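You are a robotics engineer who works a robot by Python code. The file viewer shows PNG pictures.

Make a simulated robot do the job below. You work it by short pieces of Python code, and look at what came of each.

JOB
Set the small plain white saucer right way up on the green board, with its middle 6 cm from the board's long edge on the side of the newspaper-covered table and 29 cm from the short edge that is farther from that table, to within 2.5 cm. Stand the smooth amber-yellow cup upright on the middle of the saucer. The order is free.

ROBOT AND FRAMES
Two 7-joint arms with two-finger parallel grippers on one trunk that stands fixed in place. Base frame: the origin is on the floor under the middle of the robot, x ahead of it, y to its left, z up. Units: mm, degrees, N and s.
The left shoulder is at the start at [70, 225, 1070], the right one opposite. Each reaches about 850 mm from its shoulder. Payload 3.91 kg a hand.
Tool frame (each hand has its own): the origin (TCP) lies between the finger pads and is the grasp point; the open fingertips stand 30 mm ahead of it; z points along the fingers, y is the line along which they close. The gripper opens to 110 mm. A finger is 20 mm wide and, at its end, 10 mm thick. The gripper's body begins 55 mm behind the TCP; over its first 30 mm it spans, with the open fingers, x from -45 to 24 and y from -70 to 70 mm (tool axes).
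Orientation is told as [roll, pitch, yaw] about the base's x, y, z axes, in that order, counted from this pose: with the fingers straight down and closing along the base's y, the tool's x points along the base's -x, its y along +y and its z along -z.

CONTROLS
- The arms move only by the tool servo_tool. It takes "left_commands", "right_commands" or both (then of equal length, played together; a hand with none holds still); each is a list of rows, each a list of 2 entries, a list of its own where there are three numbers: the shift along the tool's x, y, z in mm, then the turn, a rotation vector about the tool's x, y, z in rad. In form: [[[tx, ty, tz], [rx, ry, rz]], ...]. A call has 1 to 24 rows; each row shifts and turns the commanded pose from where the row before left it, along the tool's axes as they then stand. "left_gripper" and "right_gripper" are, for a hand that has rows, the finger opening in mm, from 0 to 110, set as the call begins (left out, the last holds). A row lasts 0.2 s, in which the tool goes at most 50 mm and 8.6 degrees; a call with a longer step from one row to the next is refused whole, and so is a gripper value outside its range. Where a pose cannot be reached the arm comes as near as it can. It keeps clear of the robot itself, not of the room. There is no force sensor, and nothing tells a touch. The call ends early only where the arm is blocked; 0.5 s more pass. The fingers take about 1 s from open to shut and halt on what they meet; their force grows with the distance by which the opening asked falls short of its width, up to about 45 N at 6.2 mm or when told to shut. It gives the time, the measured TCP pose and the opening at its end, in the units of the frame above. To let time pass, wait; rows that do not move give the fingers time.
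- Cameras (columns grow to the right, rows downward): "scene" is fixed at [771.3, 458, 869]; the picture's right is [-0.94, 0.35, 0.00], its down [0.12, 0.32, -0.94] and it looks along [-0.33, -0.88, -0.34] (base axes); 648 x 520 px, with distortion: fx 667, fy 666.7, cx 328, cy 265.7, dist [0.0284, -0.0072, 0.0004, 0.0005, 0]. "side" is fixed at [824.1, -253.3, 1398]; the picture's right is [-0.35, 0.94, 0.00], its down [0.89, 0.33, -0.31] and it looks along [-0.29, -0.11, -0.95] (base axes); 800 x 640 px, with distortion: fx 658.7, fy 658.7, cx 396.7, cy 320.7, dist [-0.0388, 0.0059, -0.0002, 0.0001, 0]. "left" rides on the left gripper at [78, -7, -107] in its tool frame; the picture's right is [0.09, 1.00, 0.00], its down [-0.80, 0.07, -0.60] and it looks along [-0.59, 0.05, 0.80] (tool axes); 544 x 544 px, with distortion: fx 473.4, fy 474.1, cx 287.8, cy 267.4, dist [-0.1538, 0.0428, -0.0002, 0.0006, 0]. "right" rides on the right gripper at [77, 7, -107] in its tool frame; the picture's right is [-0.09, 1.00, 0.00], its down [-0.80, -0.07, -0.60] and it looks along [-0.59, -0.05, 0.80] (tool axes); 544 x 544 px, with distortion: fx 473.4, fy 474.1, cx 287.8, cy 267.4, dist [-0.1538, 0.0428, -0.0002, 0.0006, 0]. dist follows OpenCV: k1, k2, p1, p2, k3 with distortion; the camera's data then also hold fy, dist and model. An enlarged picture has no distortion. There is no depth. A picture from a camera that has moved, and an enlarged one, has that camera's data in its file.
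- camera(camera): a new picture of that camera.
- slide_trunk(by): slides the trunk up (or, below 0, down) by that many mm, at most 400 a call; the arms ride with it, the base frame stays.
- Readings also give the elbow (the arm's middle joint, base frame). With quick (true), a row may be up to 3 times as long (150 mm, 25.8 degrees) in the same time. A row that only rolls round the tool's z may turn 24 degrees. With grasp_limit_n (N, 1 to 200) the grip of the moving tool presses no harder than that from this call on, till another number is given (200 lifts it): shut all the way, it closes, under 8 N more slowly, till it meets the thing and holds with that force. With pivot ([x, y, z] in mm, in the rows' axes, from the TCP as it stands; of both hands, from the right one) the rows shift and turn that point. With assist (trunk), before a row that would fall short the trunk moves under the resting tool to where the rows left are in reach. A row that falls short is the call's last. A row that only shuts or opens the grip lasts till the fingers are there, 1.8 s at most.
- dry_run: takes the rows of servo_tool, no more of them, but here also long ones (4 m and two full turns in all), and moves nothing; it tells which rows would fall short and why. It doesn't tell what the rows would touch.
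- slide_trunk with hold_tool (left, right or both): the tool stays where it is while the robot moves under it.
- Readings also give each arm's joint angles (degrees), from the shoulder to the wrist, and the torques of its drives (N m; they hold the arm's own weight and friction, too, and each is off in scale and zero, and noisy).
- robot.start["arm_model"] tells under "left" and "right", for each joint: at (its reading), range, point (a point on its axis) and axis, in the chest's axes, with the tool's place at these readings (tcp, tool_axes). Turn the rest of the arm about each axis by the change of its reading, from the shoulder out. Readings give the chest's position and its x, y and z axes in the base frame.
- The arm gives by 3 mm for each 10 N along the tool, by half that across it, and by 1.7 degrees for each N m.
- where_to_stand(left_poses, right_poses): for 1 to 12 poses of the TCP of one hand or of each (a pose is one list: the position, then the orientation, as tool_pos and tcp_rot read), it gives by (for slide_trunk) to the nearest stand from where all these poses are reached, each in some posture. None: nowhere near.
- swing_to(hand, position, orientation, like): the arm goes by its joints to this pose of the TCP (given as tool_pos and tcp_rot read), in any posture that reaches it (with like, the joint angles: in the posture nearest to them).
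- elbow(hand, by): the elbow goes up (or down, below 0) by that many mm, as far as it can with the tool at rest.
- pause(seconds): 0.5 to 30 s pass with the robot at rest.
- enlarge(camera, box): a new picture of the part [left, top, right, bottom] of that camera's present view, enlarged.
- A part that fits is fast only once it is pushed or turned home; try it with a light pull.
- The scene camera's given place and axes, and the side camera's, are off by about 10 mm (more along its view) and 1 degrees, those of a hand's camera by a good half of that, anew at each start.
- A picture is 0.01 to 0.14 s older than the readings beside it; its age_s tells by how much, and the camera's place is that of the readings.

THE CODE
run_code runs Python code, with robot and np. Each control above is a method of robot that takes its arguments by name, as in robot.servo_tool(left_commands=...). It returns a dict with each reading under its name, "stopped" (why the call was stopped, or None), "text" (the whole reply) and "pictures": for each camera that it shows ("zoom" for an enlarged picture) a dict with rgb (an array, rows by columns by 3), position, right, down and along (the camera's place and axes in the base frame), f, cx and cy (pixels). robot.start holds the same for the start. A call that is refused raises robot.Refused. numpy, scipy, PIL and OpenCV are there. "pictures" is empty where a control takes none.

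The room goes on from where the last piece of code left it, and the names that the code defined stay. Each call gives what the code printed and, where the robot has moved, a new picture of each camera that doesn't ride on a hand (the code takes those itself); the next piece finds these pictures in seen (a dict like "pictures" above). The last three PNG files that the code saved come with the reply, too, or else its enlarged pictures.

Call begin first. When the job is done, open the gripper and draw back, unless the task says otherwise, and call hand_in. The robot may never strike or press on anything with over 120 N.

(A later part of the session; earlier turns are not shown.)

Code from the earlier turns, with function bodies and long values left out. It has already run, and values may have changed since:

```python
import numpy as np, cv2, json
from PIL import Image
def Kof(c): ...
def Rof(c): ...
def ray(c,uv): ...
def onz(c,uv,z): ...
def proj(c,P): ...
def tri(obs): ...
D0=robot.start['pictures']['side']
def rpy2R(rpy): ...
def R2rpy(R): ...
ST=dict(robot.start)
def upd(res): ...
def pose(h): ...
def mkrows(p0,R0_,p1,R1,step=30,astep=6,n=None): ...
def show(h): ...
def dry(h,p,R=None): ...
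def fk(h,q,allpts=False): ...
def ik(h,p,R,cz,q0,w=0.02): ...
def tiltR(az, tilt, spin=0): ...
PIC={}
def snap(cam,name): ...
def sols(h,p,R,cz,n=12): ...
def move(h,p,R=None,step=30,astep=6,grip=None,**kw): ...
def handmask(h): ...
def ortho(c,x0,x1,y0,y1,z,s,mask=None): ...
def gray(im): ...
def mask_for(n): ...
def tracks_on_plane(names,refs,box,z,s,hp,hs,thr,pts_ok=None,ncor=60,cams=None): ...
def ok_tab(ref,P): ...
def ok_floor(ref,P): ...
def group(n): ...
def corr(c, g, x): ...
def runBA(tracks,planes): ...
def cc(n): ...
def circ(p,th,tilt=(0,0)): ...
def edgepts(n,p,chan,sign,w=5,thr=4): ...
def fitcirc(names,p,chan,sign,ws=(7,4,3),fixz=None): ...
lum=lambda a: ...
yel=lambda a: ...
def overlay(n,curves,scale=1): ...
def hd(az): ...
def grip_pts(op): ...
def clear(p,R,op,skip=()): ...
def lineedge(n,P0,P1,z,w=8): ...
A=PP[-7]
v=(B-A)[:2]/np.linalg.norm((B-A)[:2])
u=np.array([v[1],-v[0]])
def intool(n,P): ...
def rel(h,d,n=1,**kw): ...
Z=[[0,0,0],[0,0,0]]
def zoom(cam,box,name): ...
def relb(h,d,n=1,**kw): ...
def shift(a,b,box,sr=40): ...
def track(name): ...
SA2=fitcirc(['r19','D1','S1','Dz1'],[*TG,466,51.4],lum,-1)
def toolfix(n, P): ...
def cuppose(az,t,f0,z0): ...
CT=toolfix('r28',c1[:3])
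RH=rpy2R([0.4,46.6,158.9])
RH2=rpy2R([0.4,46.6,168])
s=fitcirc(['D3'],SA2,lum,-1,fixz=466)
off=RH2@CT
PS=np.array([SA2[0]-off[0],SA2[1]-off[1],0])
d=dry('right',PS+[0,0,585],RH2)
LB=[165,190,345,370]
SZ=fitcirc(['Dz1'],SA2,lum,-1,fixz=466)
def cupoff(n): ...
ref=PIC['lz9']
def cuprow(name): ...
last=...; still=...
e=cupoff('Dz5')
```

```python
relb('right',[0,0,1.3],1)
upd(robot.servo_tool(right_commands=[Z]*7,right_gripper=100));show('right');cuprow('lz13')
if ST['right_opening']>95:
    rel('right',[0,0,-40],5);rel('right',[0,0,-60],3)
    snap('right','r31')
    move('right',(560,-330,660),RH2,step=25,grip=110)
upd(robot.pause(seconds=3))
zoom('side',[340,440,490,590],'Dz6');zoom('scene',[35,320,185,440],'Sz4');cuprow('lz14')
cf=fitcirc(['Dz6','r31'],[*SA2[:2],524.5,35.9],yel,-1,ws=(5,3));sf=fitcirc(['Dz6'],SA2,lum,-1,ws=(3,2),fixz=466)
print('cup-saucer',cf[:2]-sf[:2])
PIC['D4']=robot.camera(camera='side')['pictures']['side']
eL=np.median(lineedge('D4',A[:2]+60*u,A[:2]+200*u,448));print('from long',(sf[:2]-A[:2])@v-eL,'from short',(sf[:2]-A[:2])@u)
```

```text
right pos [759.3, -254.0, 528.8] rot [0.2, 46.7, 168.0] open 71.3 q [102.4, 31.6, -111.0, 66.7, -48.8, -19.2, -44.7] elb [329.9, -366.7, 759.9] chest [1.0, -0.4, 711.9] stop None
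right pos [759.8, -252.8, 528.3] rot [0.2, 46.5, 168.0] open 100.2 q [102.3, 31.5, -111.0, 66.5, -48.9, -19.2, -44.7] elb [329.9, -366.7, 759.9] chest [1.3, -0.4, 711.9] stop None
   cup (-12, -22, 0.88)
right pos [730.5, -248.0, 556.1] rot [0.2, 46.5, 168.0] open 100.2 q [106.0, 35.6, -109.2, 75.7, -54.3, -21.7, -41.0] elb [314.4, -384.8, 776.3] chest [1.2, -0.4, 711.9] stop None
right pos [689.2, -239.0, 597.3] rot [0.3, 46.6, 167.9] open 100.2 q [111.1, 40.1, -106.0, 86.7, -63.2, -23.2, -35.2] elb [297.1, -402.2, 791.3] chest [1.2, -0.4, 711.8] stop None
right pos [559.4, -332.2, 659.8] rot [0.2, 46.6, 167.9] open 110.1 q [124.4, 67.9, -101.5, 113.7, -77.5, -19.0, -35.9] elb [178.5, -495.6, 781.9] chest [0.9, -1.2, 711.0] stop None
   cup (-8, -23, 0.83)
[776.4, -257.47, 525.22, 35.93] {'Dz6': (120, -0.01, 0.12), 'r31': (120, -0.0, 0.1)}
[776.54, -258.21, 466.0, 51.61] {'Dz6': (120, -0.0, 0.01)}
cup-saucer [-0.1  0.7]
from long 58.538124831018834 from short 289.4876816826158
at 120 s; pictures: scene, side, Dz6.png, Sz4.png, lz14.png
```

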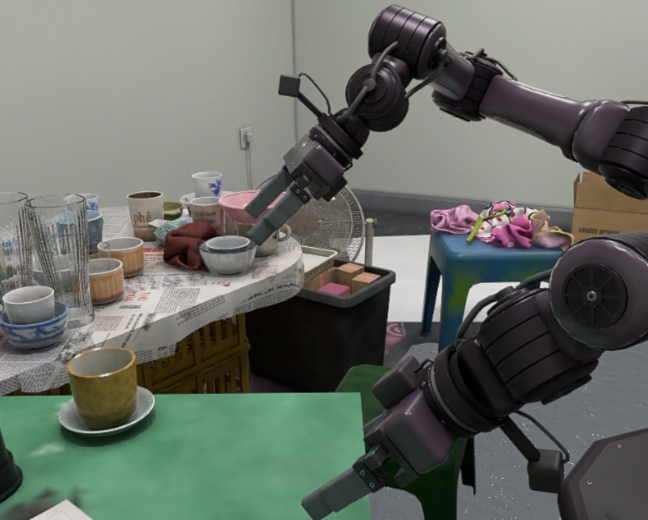

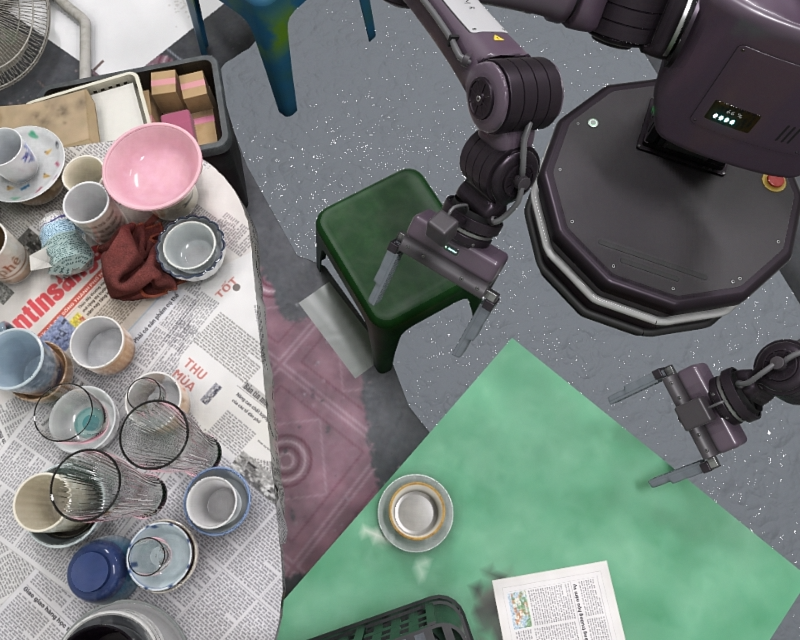

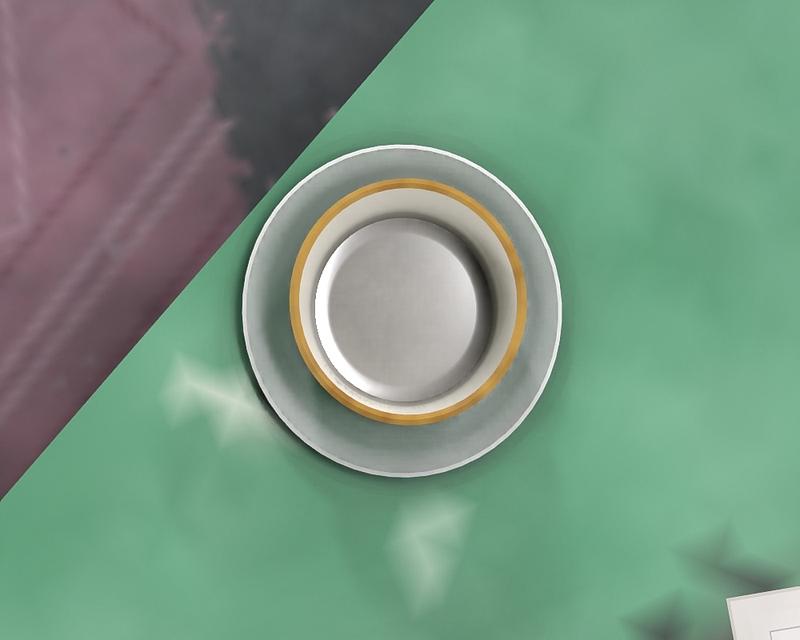

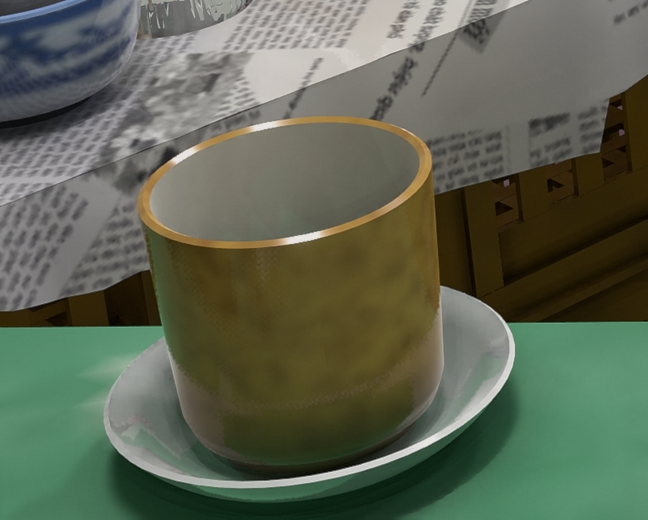

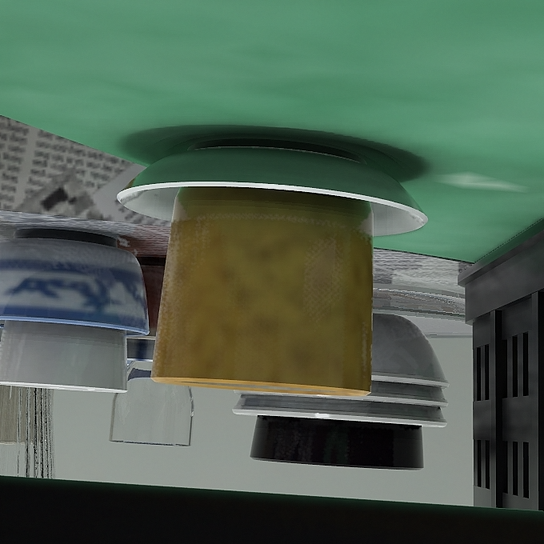

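```python
move('left',(500,110,660),tiltR(-45,25),step=25)
upd(robot.pause(seconds=2))
a=robot.camera(camera='side')['pictures']['side']
df=np.abs(a['rgb'].astype(int)-D0['rgb'].astype(int)).max(2).clip(0,85)*3
Image.fromarray(df.astype(np.uint8)).save('diff.png')
```

```text
left pos [502.1, 109.6, 660.4] rot [-0.1, -25.0, -45.0] open 110.0 q [129.3, 44.1, -103.4, 108.0, -70.1, 22.0, 115.7] elb [247.6, 420.6, 850.6] chest [1.7, 0.4, 711.9] stop None
at 124 s; pictures: scene, side, diff.png
```

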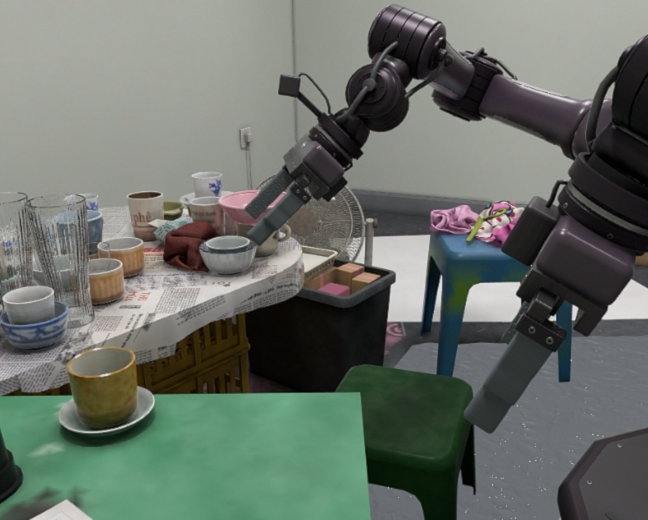

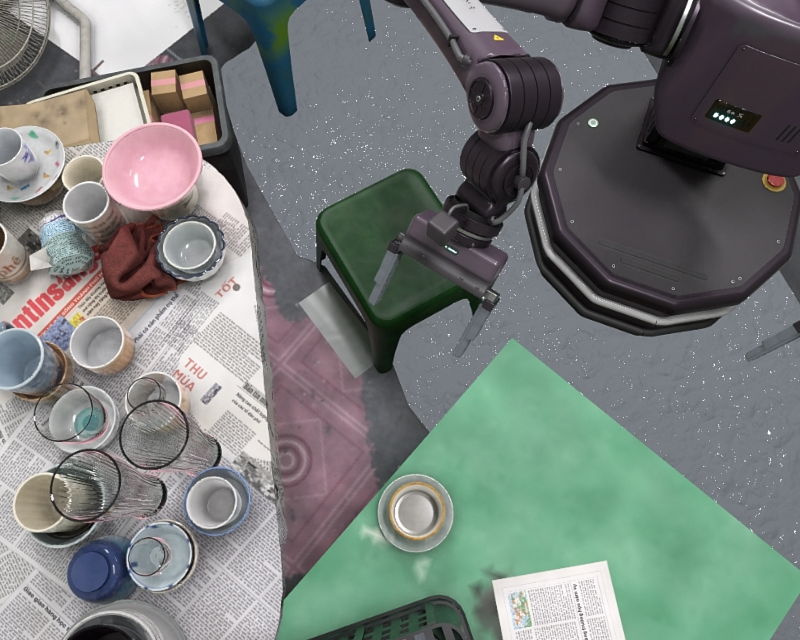

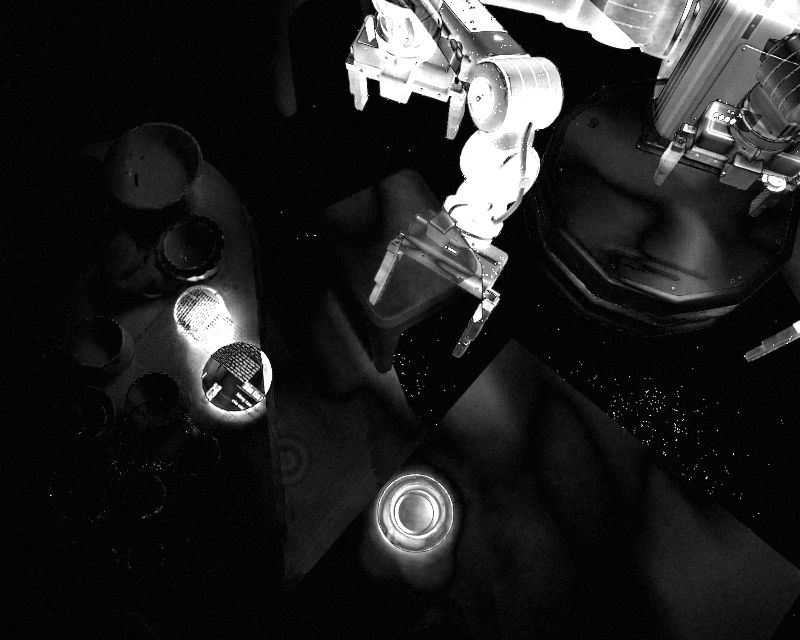

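Request:
hand_in()

```text
Handed in.
```

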